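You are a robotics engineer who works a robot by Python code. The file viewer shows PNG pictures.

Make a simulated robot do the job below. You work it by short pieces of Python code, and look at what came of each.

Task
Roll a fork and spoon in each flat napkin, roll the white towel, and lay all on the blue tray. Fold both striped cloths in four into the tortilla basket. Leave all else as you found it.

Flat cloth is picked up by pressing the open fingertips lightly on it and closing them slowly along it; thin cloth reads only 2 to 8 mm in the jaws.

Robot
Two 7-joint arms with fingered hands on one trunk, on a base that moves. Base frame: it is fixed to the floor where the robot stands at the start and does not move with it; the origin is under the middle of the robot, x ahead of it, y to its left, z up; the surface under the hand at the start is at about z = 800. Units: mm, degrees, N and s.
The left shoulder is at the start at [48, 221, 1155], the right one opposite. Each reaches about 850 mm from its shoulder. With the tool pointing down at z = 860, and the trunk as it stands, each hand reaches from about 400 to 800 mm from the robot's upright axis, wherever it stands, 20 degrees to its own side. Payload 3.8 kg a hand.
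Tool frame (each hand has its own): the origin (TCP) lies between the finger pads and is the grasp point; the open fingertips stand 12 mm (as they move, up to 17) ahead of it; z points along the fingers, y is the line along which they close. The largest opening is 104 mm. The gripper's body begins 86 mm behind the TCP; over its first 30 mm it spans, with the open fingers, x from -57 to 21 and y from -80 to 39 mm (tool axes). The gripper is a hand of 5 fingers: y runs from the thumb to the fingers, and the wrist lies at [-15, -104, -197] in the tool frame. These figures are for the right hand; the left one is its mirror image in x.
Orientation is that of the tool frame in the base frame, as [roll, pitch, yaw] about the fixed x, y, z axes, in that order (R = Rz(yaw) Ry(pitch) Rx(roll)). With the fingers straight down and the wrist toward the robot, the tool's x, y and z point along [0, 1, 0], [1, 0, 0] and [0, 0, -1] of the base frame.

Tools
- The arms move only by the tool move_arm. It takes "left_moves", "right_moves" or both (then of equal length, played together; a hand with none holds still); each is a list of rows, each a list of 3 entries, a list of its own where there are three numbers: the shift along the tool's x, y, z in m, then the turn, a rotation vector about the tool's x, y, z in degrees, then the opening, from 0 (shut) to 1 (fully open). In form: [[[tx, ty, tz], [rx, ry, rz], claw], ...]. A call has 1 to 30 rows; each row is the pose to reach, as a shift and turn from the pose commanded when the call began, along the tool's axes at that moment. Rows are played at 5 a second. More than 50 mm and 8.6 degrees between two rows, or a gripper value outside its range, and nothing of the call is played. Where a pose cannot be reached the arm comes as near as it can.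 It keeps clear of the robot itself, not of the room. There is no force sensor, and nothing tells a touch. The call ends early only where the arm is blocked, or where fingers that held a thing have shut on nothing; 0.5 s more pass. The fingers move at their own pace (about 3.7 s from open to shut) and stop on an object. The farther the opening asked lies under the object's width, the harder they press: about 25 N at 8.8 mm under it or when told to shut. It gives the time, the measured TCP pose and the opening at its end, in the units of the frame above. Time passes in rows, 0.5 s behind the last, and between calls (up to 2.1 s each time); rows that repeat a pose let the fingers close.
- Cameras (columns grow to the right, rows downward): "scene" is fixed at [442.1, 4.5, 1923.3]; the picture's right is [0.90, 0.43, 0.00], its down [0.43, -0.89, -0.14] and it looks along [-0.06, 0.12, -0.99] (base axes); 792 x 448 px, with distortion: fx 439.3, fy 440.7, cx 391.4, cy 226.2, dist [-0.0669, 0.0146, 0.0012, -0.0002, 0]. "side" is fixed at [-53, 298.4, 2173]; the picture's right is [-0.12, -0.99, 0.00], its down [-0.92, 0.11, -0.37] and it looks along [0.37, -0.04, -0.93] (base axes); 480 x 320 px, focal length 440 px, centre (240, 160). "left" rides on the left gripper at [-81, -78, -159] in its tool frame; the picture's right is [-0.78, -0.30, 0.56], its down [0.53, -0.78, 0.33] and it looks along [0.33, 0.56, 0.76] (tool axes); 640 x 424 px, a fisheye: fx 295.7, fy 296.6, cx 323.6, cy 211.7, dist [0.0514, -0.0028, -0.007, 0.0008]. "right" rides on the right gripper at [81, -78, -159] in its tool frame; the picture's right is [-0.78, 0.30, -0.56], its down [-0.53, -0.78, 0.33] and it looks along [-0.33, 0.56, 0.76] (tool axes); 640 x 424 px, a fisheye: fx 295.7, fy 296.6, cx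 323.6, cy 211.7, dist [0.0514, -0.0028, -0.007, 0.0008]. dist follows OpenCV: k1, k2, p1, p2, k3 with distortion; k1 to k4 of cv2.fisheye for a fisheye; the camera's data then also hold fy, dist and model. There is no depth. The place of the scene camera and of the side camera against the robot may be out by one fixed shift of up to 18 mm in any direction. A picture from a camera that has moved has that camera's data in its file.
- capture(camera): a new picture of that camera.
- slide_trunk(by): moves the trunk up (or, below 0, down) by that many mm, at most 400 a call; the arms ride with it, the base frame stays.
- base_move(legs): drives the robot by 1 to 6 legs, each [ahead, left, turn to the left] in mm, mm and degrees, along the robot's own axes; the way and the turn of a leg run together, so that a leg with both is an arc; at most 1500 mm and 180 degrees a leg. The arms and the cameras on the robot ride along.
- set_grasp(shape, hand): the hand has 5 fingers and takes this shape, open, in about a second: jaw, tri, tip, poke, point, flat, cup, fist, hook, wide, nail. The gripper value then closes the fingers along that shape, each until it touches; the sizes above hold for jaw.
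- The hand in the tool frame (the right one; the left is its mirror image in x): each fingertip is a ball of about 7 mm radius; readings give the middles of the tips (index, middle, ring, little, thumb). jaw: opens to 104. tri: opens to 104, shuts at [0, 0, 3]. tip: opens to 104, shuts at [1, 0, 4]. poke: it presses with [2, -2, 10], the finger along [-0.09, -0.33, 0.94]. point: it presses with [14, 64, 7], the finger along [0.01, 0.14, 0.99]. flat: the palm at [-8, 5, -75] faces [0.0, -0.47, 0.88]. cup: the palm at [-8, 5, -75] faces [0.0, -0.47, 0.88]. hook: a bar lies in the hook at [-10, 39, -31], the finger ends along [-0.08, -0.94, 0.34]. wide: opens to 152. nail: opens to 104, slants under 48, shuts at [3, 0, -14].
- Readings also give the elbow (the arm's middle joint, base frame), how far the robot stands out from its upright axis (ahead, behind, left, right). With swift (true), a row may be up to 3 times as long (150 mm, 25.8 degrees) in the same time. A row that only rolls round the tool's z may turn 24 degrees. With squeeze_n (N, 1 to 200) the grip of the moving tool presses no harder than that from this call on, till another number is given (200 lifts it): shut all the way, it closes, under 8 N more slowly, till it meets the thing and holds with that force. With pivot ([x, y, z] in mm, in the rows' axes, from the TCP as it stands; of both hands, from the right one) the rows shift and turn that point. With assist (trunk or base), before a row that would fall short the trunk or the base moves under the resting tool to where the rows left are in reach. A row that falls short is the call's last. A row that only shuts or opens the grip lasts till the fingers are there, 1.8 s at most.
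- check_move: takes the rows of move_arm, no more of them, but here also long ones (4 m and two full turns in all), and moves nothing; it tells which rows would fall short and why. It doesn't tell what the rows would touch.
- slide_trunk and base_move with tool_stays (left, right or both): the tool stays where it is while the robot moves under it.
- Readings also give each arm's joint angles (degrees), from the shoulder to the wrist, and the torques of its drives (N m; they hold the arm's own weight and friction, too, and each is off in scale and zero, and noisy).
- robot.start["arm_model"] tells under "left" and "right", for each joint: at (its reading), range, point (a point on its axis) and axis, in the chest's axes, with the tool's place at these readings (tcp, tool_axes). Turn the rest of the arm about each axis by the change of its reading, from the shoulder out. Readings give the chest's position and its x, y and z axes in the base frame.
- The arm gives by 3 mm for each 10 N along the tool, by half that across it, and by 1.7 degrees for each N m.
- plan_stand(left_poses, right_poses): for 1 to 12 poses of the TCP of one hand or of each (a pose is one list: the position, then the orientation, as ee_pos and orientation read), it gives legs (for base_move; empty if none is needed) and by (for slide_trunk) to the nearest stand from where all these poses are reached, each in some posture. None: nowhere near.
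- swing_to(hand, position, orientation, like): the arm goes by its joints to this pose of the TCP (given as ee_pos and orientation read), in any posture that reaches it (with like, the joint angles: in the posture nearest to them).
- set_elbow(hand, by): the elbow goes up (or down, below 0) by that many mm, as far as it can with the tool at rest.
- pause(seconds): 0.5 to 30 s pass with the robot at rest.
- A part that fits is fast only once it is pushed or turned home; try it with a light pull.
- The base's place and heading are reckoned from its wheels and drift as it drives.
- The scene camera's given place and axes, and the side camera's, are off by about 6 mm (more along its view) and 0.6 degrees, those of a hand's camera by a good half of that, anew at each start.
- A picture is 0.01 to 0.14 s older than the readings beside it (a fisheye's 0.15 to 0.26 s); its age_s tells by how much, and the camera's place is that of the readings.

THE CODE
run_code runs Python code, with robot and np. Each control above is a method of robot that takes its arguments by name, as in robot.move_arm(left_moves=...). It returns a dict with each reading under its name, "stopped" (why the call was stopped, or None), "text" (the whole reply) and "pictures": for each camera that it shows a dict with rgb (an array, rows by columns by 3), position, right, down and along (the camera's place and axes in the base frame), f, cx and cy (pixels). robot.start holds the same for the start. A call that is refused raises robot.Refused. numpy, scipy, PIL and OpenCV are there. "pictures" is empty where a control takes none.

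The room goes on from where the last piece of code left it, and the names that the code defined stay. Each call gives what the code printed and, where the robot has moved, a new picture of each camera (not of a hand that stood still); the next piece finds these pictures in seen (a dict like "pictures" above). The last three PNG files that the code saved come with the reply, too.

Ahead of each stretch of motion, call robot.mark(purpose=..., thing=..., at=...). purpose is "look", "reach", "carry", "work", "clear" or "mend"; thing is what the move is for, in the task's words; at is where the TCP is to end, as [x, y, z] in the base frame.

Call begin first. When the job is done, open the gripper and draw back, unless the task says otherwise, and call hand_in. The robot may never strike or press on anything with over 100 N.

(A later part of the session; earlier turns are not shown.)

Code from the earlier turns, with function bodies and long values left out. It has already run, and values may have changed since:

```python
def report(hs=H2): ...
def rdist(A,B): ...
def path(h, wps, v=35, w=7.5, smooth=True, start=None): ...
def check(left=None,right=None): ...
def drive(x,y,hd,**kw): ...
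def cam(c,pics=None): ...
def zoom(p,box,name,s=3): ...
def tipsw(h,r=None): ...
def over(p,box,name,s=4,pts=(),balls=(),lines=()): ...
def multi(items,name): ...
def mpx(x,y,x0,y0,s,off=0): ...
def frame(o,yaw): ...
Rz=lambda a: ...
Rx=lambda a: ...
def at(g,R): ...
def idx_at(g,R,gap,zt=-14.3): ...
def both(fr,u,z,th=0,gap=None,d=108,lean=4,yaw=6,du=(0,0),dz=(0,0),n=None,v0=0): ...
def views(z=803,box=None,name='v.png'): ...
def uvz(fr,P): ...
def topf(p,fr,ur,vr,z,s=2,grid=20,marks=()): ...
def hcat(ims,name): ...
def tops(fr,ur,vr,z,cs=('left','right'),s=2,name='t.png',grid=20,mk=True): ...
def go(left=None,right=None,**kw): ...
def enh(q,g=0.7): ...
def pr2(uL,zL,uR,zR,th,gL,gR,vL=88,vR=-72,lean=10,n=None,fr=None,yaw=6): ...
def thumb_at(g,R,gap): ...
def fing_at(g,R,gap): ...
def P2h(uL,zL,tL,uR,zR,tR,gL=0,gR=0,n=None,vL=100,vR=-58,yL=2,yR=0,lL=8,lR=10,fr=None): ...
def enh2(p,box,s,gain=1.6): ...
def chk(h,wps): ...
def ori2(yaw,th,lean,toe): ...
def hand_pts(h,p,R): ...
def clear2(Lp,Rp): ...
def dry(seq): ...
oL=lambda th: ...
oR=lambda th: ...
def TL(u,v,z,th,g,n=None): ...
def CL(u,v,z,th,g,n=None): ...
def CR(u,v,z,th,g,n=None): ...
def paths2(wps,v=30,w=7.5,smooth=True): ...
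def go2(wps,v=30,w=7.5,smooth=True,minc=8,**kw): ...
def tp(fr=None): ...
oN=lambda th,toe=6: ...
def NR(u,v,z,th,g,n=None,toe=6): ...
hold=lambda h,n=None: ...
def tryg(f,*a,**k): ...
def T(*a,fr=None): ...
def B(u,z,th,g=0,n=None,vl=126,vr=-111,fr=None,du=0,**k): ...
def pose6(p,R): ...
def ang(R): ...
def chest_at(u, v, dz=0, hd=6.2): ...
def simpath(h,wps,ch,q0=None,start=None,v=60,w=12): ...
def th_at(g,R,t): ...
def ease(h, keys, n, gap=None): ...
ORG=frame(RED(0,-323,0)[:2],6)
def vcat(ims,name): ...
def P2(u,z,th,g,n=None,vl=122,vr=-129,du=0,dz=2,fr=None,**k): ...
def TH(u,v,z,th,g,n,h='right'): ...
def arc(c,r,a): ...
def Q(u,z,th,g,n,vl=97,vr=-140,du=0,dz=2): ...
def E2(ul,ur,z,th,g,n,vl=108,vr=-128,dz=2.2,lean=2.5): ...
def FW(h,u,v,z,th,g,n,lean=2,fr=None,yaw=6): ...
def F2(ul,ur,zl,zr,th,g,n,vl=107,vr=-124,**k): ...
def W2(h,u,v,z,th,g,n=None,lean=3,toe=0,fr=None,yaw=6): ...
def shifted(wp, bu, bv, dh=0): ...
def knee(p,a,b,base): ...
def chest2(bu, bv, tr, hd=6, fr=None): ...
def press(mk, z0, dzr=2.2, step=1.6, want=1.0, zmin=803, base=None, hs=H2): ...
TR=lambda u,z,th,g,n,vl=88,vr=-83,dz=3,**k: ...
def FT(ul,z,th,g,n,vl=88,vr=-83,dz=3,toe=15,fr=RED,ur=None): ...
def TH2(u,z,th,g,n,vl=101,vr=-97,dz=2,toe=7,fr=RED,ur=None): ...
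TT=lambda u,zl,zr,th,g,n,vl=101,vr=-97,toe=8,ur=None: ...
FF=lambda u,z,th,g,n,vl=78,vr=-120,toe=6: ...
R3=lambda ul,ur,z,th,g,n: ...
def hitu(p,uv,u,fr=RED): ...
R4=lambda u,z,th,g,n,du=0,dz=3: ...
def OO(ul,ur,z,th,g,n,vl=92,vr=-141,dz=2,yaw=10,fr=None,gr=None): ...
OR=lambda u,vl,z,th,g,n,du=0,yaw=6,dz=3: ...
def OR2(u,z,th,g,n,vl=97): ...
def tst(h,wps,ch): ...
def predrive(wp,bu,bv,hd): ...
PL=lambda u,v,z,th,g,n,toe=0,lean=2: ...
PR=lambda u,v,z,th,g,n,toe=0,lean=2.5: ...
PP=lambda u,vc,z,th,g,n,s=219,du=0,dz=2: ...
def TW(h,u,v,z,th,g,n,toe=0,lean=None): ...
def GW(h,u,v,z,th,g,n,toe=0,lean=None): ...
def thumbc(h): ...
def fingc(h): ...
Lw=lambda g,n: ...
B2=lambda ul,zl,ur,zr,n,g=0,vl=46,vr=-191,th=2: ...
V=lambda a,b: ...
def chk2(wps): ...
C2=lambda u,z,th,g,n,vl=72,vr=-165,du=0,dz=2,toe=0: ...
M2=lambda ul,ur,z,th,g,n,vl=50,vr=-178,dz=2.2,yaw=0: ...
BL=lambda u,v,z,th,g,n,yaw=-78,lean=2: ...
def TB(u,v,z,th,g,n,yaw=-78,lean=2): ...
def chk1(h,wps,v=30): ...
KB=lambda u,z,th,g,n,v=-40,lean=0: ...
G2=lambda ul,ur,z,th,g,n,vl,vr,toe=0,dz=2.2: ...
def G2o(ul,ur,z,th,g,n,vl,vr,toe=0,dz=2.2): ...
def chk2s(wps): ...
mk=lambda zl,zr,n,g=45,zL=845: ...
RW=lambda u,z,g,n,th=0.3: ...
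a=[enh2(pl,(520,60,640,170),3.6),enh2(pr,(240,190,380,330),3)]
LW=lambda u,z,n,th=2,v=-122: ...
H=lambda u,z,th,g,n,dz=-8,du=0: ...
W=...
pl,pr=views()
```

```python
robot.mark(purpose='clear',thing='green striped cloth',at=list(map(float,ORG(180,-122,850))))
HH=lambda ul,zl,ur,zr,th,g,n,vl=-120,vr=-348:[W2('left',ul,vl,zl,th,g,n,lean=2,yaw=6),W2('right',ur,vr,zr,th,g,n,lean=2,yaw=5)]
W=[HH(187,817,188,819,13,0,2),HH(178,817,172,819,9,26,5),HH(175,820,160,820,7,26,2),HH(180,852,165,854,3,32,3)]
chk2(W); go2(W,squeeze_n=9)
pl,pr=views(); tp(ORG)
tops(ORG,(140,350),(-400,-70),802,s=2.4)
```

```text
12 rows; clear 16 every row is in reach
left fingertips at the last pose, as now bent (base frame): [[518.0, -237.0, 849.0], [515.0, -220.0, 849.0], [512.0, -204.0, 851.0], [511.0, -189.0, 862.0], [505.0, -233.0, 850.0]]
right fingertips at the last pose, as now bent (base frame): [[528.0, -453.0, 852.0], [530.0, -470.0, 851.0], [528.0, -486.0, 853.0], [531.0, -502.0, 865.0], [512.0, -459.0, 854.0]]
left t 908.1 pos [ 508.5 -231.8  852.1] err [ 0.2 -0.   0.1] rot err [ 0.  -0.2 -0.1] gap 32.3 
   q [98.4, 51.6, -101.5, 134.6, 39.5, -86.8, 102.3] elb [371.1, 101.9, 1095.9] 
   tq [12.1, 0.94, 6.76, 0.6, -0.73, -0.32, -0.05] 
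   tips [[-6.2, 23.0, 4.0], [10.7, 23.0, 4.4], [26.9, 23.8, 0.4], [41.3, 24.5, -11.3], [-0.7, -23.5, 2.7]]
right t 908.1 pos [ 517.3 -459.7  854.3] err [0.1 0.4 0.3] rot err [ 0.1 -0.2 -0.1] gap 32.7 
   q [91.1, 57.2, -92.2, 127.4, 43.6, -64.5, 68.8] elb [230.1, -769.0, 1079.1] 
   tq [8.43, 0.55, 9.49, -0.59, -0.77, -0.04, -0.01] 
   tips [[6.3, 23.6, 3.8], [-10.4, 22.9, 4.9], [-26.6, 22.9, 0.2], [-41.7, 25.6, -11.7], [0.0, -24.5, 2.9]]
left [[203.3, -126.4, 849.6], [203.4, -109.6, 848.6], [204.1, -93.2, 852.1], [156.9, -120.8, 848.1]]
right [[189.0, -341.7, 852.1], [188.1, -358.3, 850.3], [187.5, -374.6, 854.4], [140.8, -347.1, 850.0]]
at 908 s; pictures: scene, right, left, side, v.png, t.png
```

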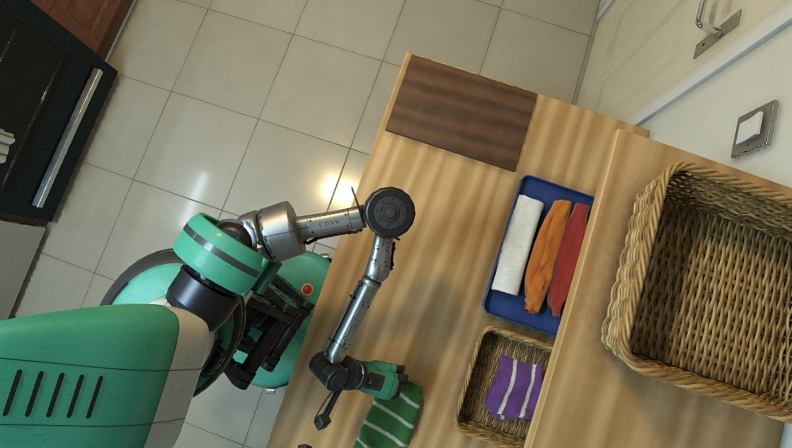

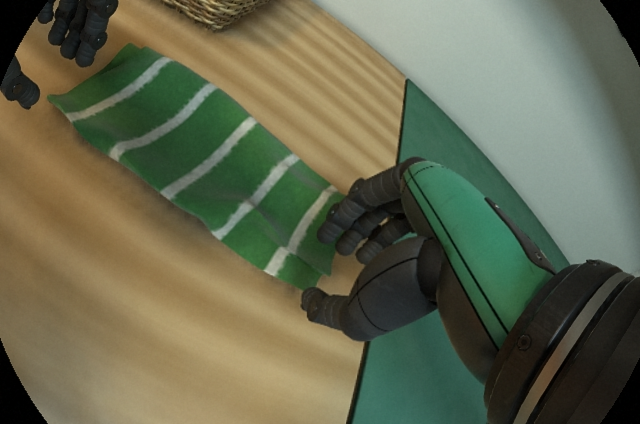

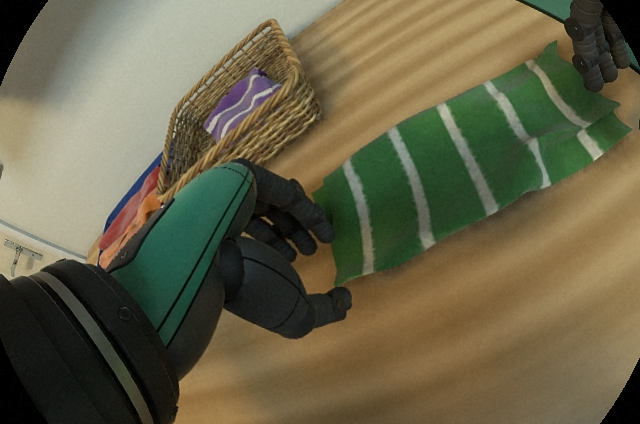

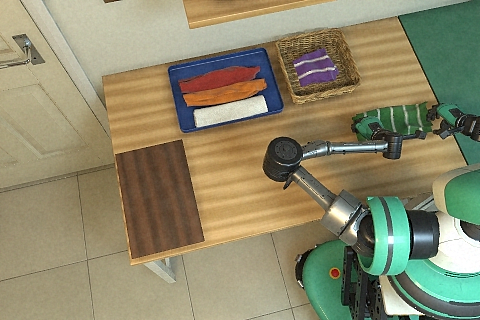

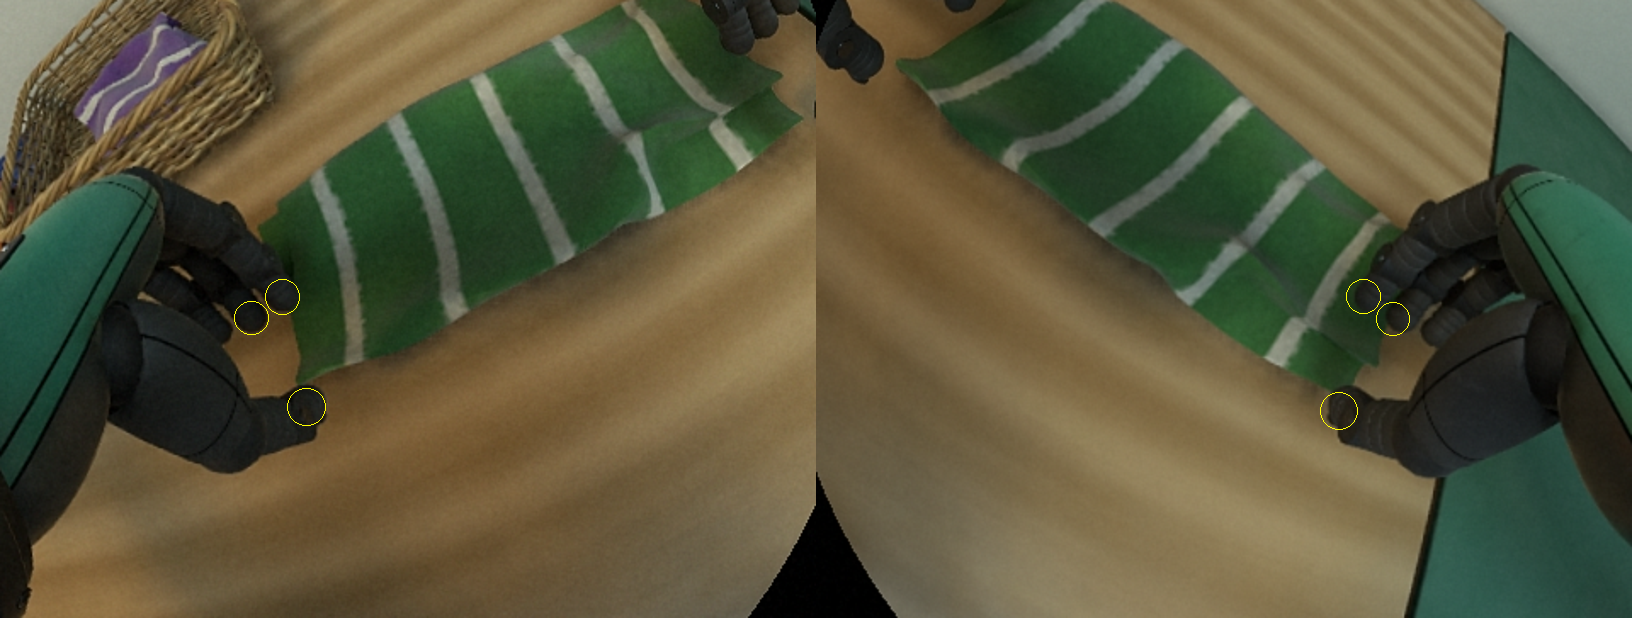

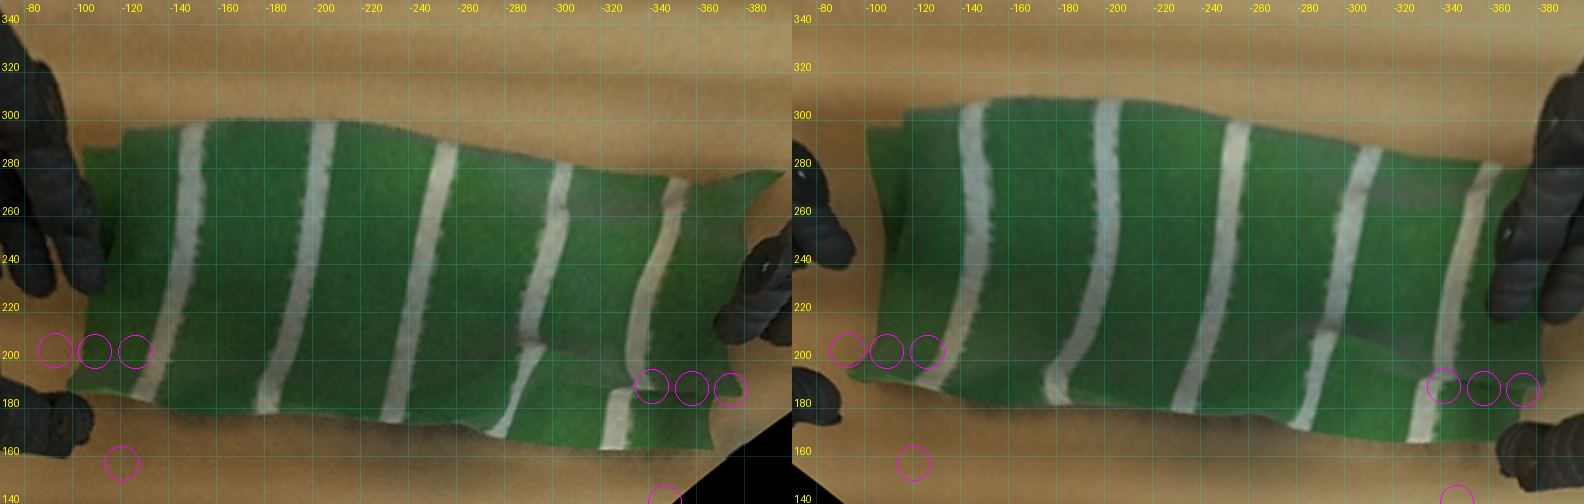

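```python
Y=dict(yaw=-89)
robot.mark(purpose='reach',thing='green striped cloth',at=list(map(float,ORG(188,-237,836))))
W=[[BL(190,-150,865,2,45,4,yaw=-25),PR(195,-420,890,0,40,4)],[BL(188,-237,840,1,72,9,**Y),PR(270,-500,905,0,45,9,toe=20)]]
chk2(W); go2(W,squeeze_n=8)
pl,pr=views(); tp(ORG)
hcat([topf(pl,ORG,(140,350),(-400,-70),802,2.4,20,uvz(ORG,tipsw('left')[[0,1,2,4]])),topf(pr,ORG,(140,350),(-420,-90),802,2.4,20)],'t.png')
```

```text
14 rows; clear 41 every row is in reach
left fingertips at the last pose, as now bent (base frame): [[523.0, -370.0, 836.0], [540.0, -370.0, 835.0], [556.0, -371.0, 839.0], [571.0, -371.0, 850.0], [528.0, -323.0, 836.0]]
right fingertips at the last pose, as now bent (base frame): [[656.0, -585.0, 901.0], [663.0, -600.0, 900.0], [670.0, -615.0, 903.0], [679.0, -628.0, 915.0], [616.0, -610.0, 902.0]]
left t 911.4 pos [ 528.4 -347.8  839.9] err [-0.1 -0.5 -0.1] rot err [-0.   0.3 -0.1] gap 70.7 
   q [96.8, 39.6, -97.9, 99.8, 105.3, -46.6, -29.3] elb [403.0, 50.0, 1092.1] 
   tq [15.46, 1.03, 8.39, 0.33, 0.22, 0.65, 0.0] 
   tips [[-6.2, 42.1, 4.3], [11.2, 42.2, 4.5], [26.3, 44.1, 0.2], [42.9, 44.5, -13.4], [0.2, -44.2, 3.2]]
right t 911.4 pos [ 637.3 -600.7  904.6] err [-0.2 -0.4 -0.4] rot err [0.2 0.1 0.3] gap 44.8 
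   q [95.9, 55.7, -85.3, 86.1, 92.0, -53.9, -3.3] elb [239.0, -765.1, 1098.9] 
   tq [11.19, -0.45, 11.54, -1.1, -0.1, 0.25, -0.02] 
   tips [[6.6, 29.1, 4.6], [-11.1, 29.2, 4.0], [-28.1, 30.0, -0.5], [-41.9, 32.4, -11.7], [0.0, -30.3, 2.7]]
left [[177.8, -278.9, 836.6], [195.1, -280.6, 835.7], [210.1, -283.8, 839.4], [191.8, -193.5, 835.9]]
right [[294.9, -484.4, 900.3], [300.9, -501.0, 900.1], [307.3, -517.0, 903.8], [241.1, -510.3, 901.9]]
at 911 s; pictures: scene, right, left, side, v.png, t.png
```

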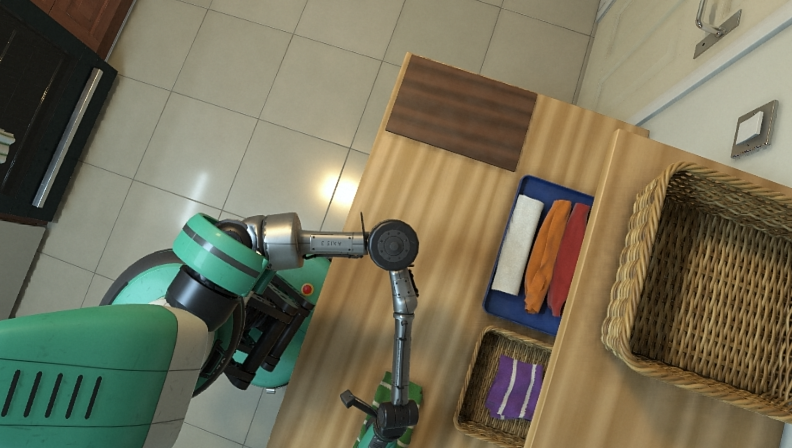

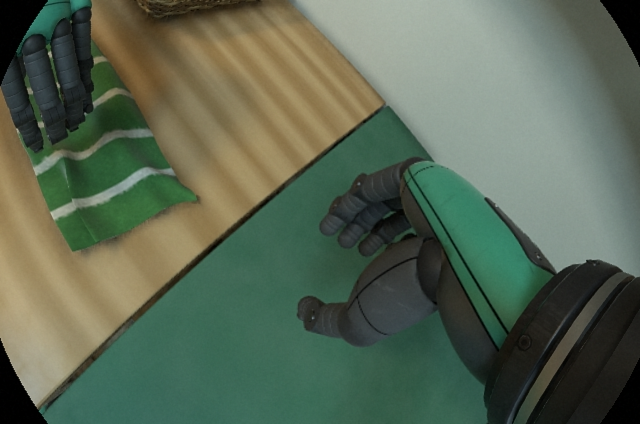

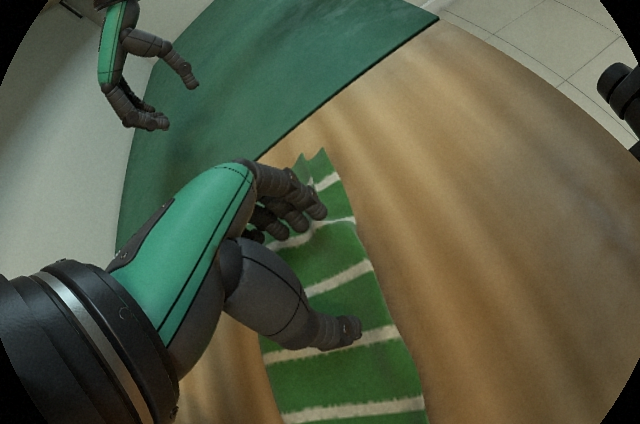

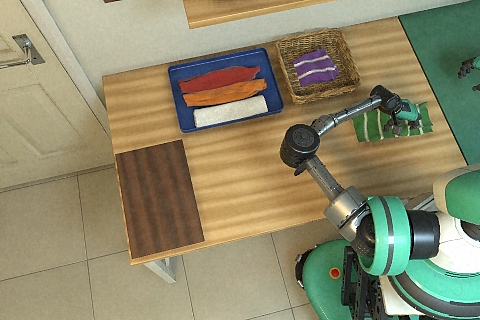

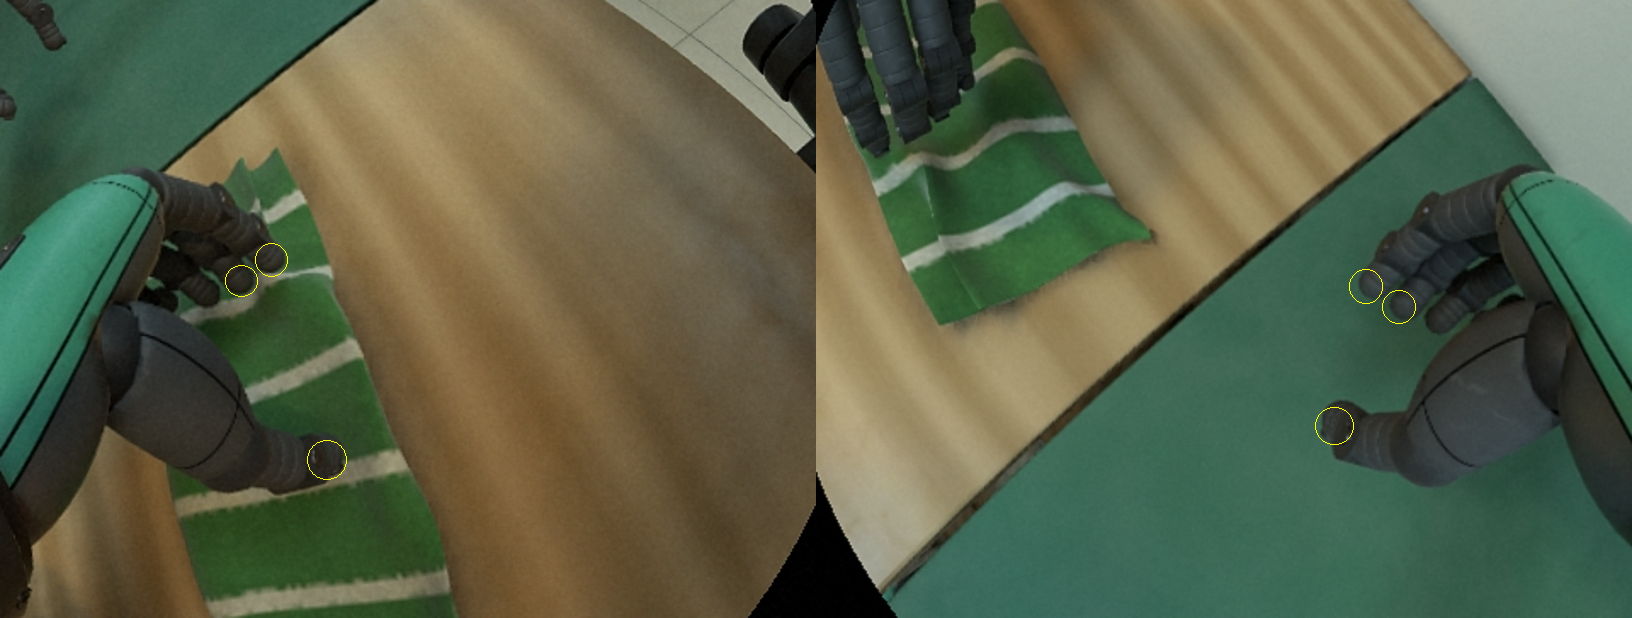

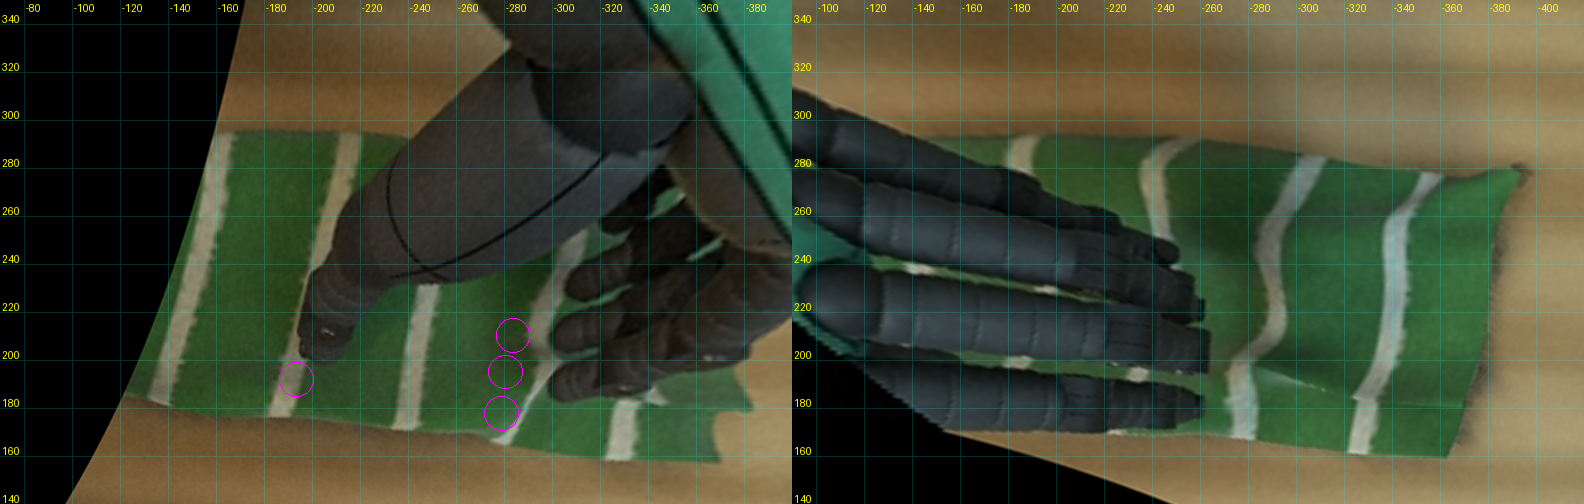

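```python
robot.mark(purpose='work',thing='green striped cloth',at=list(map(float,ORG(185,-238,809.5))))
go(path('left',[BL(185,-238,816,1,72,2,**Y),BL(185,-238,809.4,1,72,2,**Y),BL(185,-238,809.4,1.3,14,13,**Y),BL(185,-238,809.4,1.3,14,1,**Y)]),None,squeeze_n=8)
pl,pr=views(); ps=cam('side')
hcat([enh2(pl,(240,100,480,424),2.6),enh2(pr,(0,30,230,280),3.3)],'e.png')
hcat([topf(pl,ORG,(110,350),(-400,-70),802,2.4,20,uvz(ORG,tipsw('left')[[0,1,2,4]])),topf(ps,ORG,(110,350),(-385,-55),802,2.4,20)],'t.png'); tp(ORG)
```

```text
left t 916.2 pos [ 525.8 -349.1  810.1] err [ 0.2 -0.5  0.7] rot err [0.2 0.2 0. ] gap 19.8 
   q [93.6, 38.9, -98.8, 98.8, 102.9, -43.9, -29.9] elb [403.0, 47.0, 1077.0] 
   tq [14.24, 0.47, 6.82, 0.03, 0.12, 0.11, -0.07] 
   tips [[-6.2, 12.9, 3.2], [11.3, 17.3, 3.3], [26.8, 15.9, 0.2], [43.1, 16.1, -12.4], [0.3, -7.6, 0.0]]
left [[177.7, -250.9, 807.4], [194.7, -256.8, 806.7], [210.4, -256.7, 809.2], [186.1, -231.0, 809.9]]
right [[295.0, -483.1, 900.4], [300.9, -499.8, 900.2], [307.3, -515.8, 903.9], [241.1, -508.9, 902.0]]
at 916 s; pictures: scene, left, side, v.png, e.png, t.png
```

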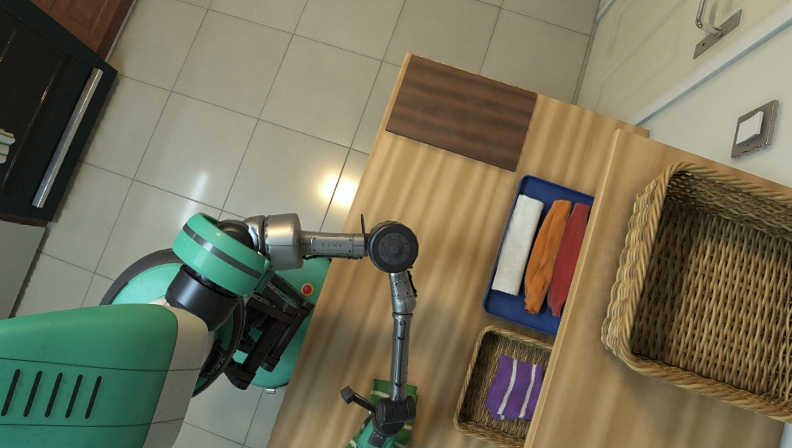

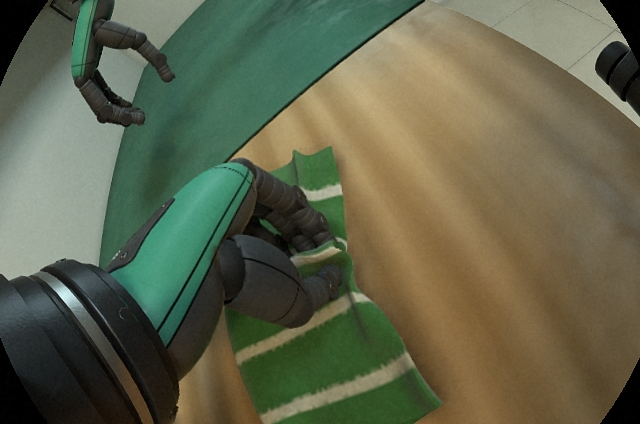

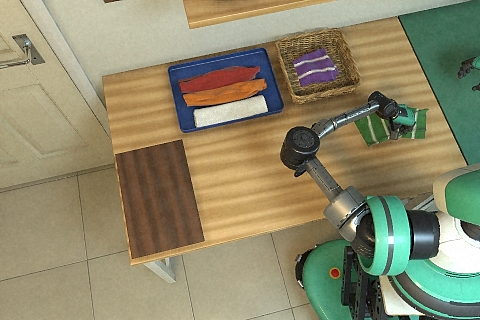

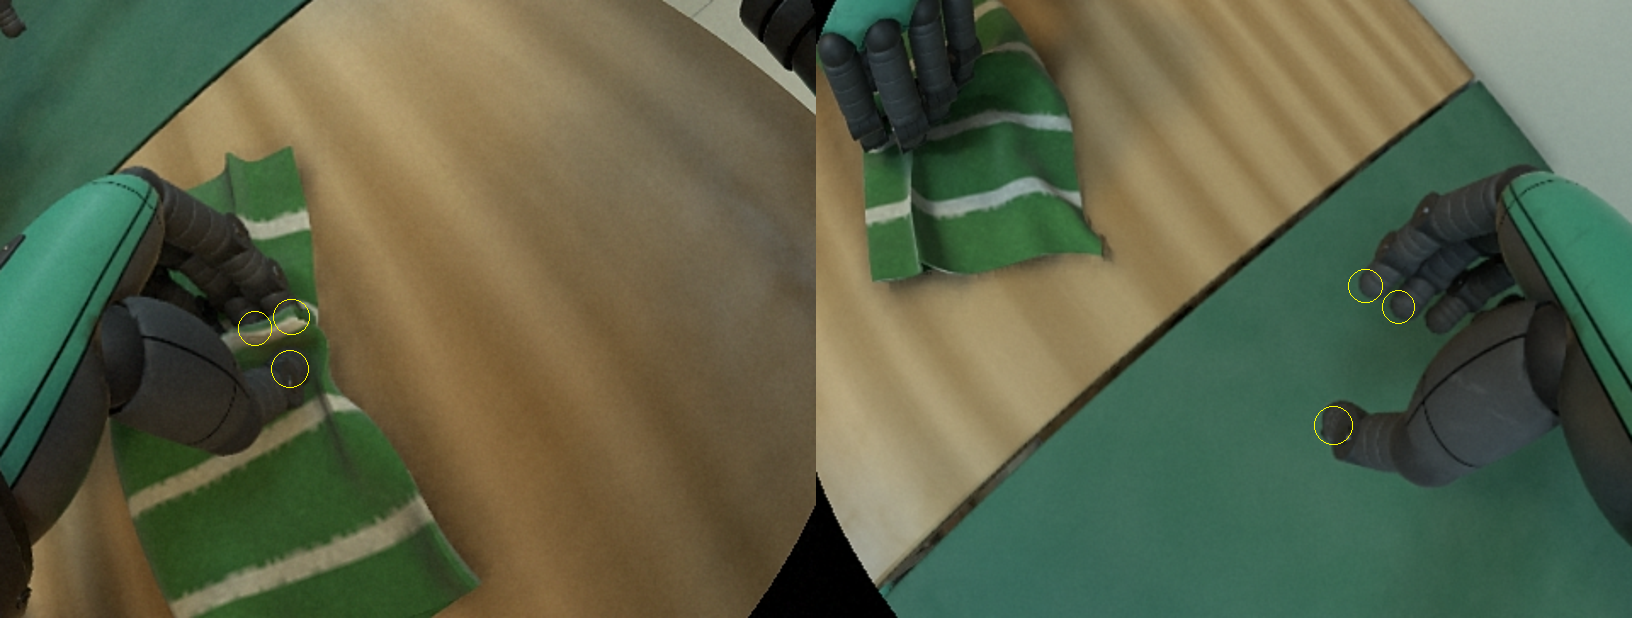

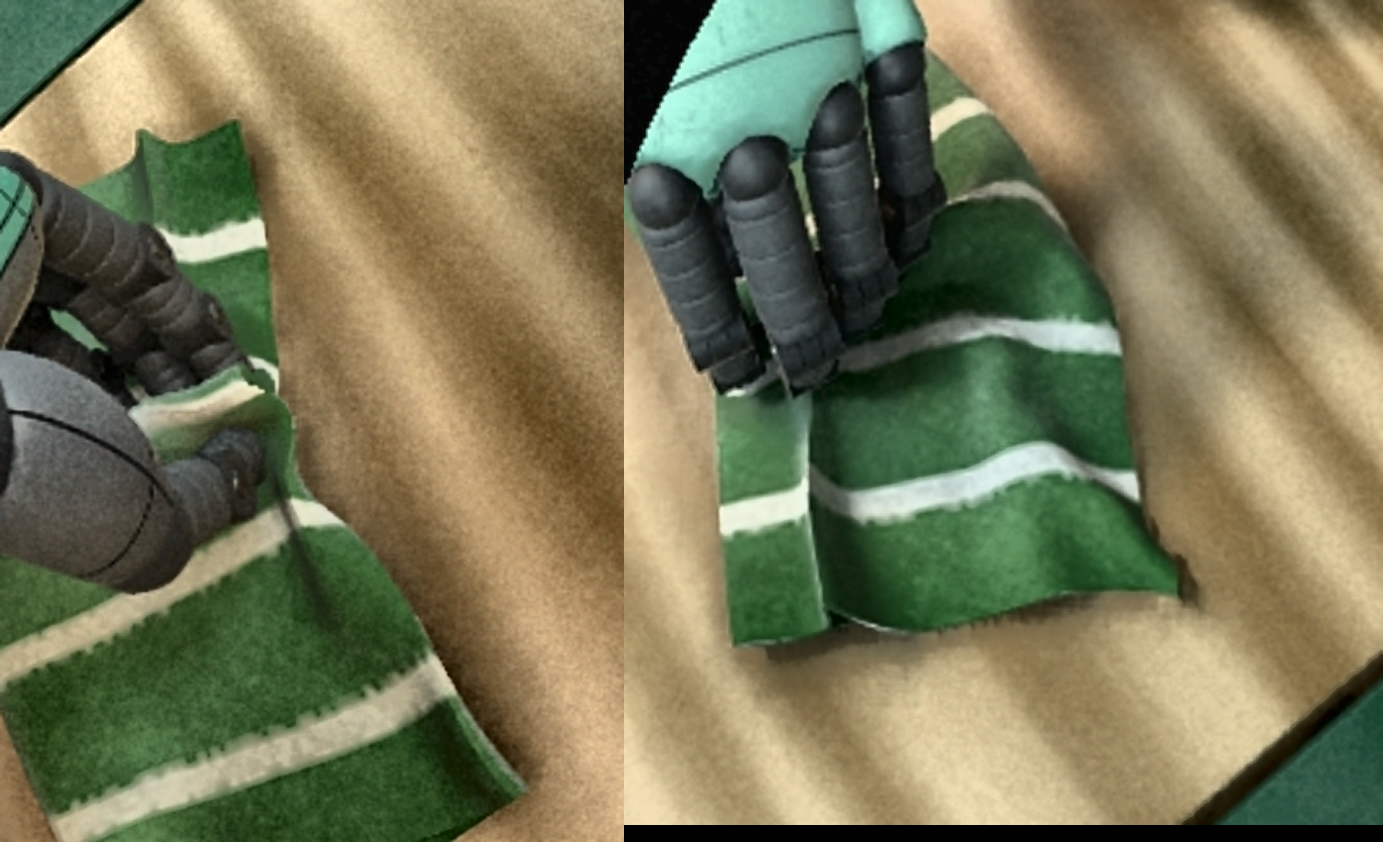

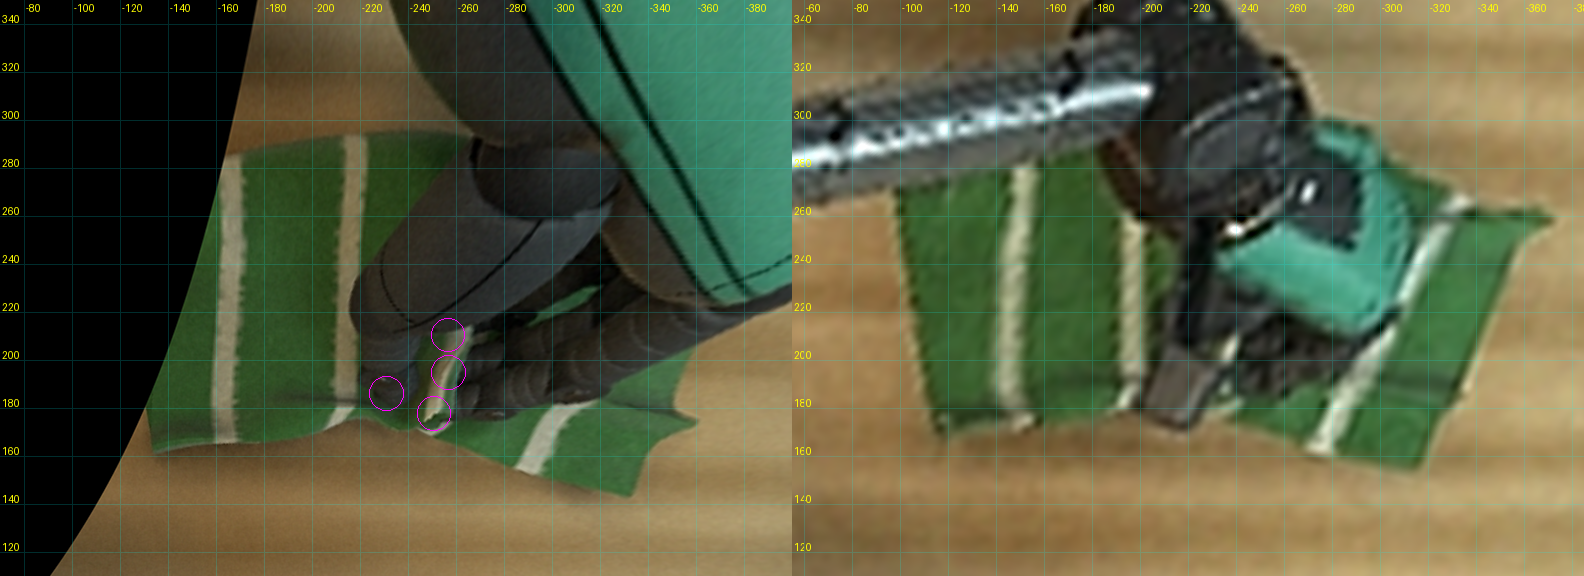

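```python
robot.mark(purpose='reach',thing='green striped cloth',at=list(map(float,ORG(230,-244,823))))
go(path('left',[BL(185,-238,815,1.3,14,1,**Y),BL(185,-239,818,1.3,58,8,**Y),BL(207,-242,824,1.3,58,2,**Y),BL(230,-244,825,1.3,58,2,**Y)]),None,squeeze_n=8)
pl,pr=views(); ps=cam('side')
hcat([enh2(pl,(240,100,480,424),2.6),enh2(pr,(0,30,230,280),3.3)],'e.png')
hcat([topf(pl,ORG,(110,350),(-400,-70),802,2.4,20,uvz(ORG,tipsw('left')[[0,1,2,4]])),topf(ps,ORG,(110,350),(-385,-55),802,2.4,20)],'t.png'); tp(ORG)
```

```text
left t 920.6 pos [ 570.8 -350.2  824.6] err [-0.2 -0.3 -0.4] rot err [-0.1  0.2  0. ] gap 56.6 
   q [93.9, 35.3, -95.7, 88.6, 109.3, -48.5, -37.8] elb [412.1, 30.2, 1076.9] 
   tq [16.1, 1.17, 8.17, 0.3, 0.39, 0.47, -0.05] 
   tips [[-5.8, 36.6, 4.4], [10.9, 36.3, 3.9], [27.0, 36.8, 0.7], [43.3, 38.8, -11.8], [0.8, -37.4, 3.3]]
left [[220.7, -280.4, 821.3], [237.3, -281.5, 821.2], [253.4, -283.3, 823.8], [233.6, -207.2, 820.4]]
right [[295.3, -483.2, 900.2], [301.2, -499.9, 900.0], [307.6, -515.9, 903.7], [241.4, -509.1, 901.8]]
at 921 s; pictures: scene, left, side, v.png, e.png, t.png
```

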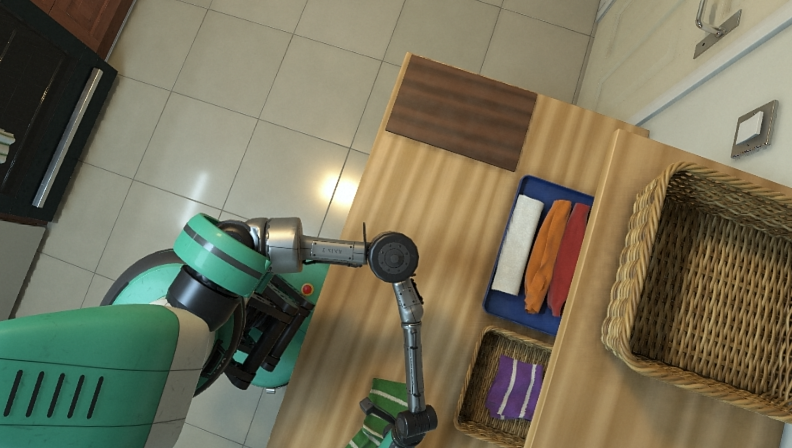

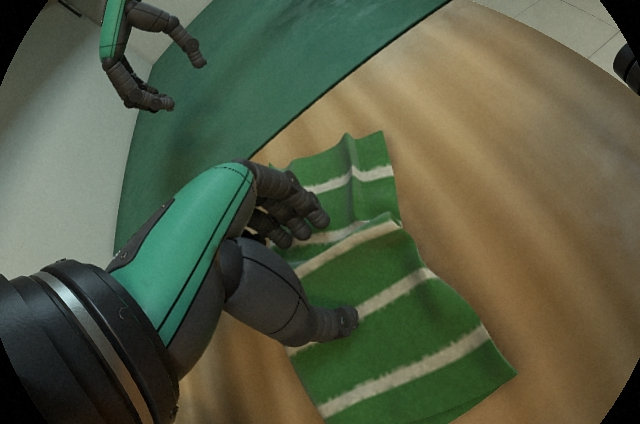

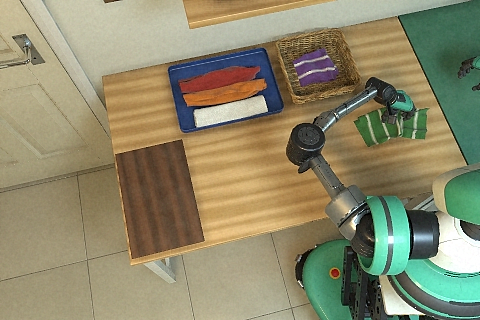

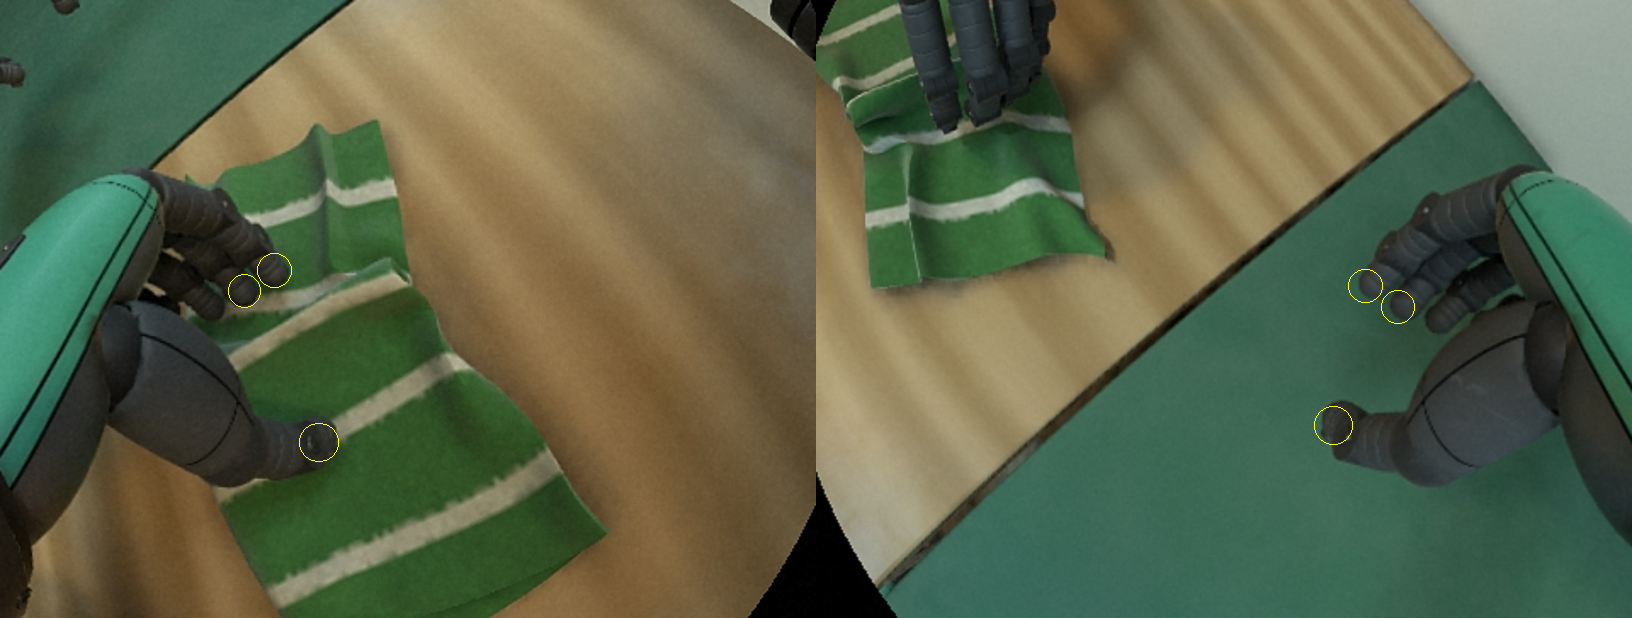

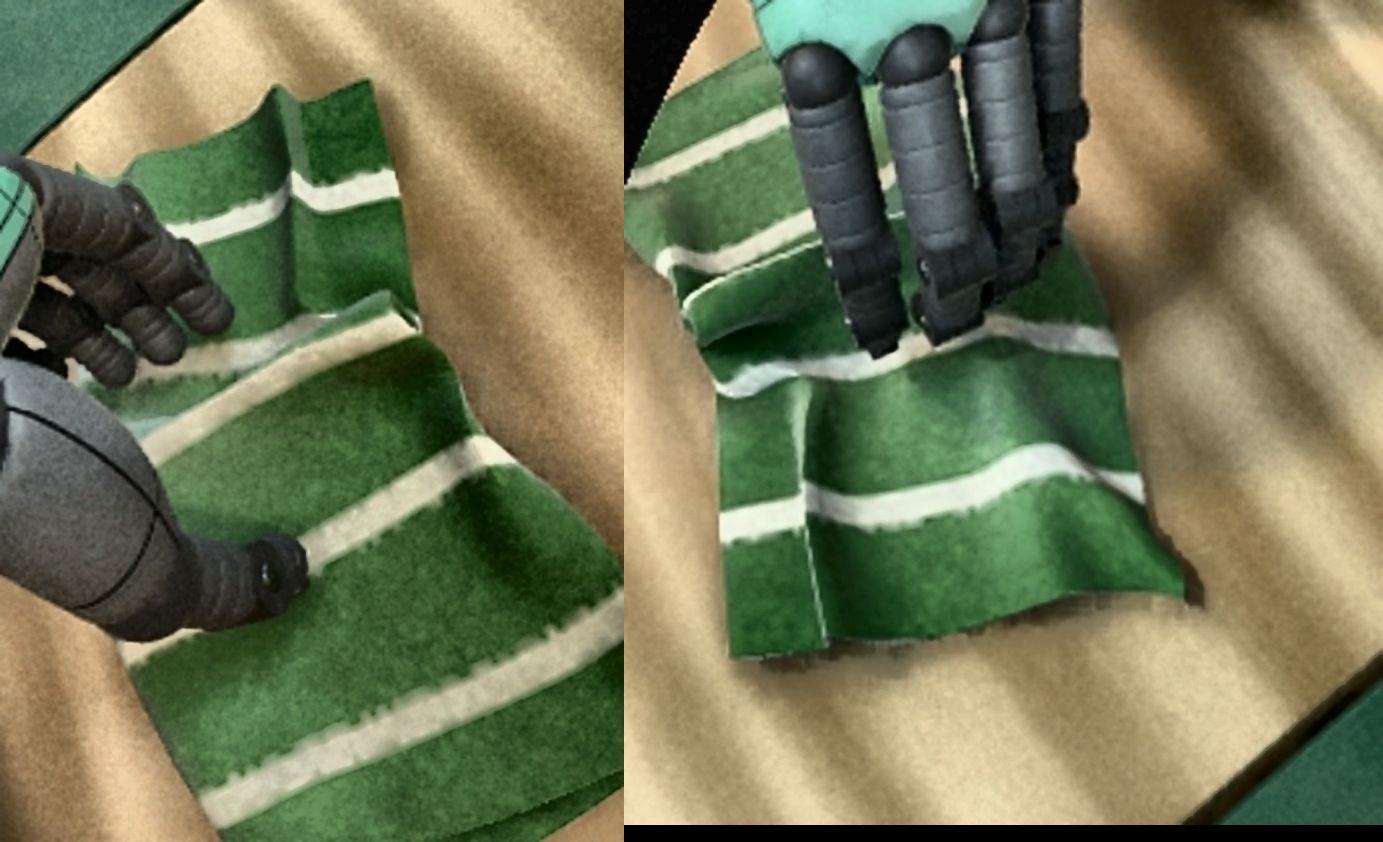

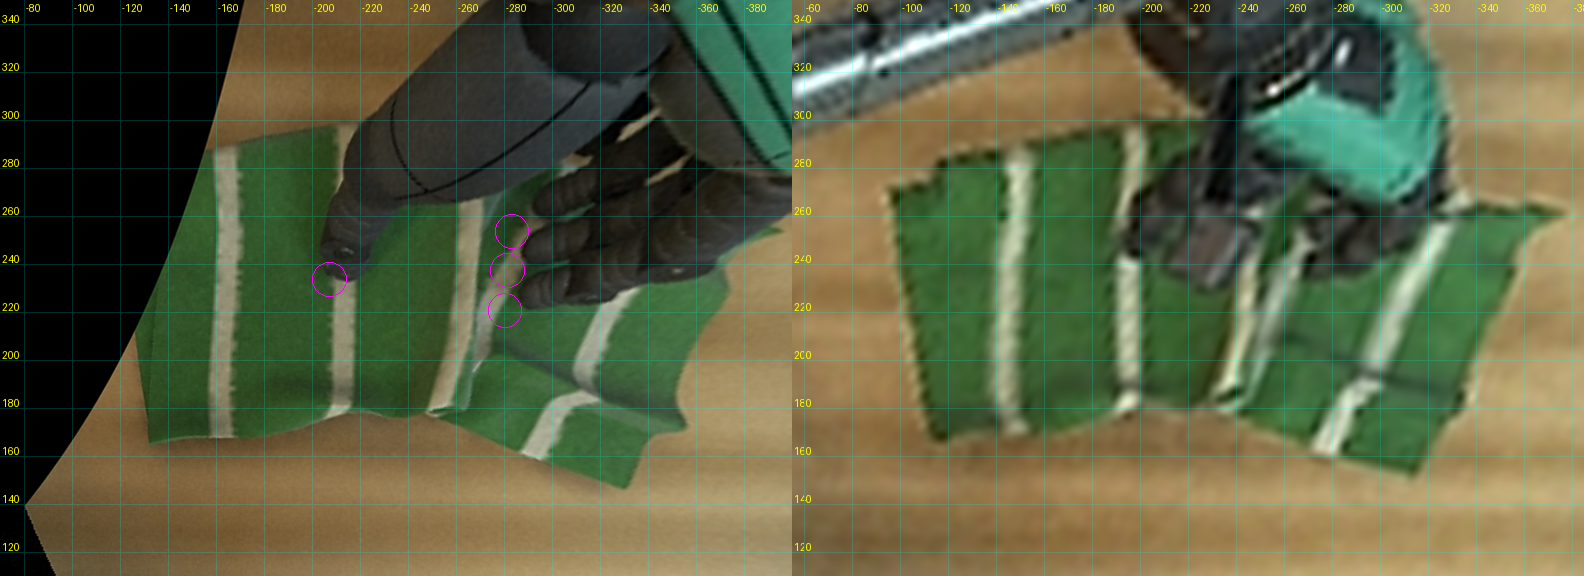

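```python
robot.mark(purpose='work',thing='green striped cloth',at=list(map(float,ORG(229,-247,812))))
go(path('left',[BL(229,-247,812,1.3,58,3,**Y),BL(229,-247,811.6,1.3,0,11,**Y),BL(229,-247,811.6,1.3,0,3,**Y),BL(229,-247,816,1.3,0,1,**Y),BL(229,-247,868,1.3,0,5,**Y)]),None,squeeze_n=10)
pl,pr=views()
hcat([enh2(pl,(240,100,480,424),2.6),enh2(pr,(0,30,230,280),3.3)],'e.png')
```

```text
left t 926.0 pos [ 570.  -353.1  867.8] err [-0.3 -0.2 -0.2] rot err [-0.2 -0.   0.2] gap 9.9 
   q [97.4, 35.7, -94.0, 90.1, 110.3, -51.8, -35.0] elb [412.1, 31.7, 1096.0] 
   tq [16.55, 0.38, 8.39, -0.06, 0.34, 0.44, -0.01] 
   tips [[-6.3, 11.6, 2.6], [10.9, 11.4, 2.7], [28.0, 6.9, -0.3], [41.4, 8.4, -11.5], [-1.7, -4.5, 0.7]]
at 926 s; pictures: scene, left, side, v.png, e.png
```

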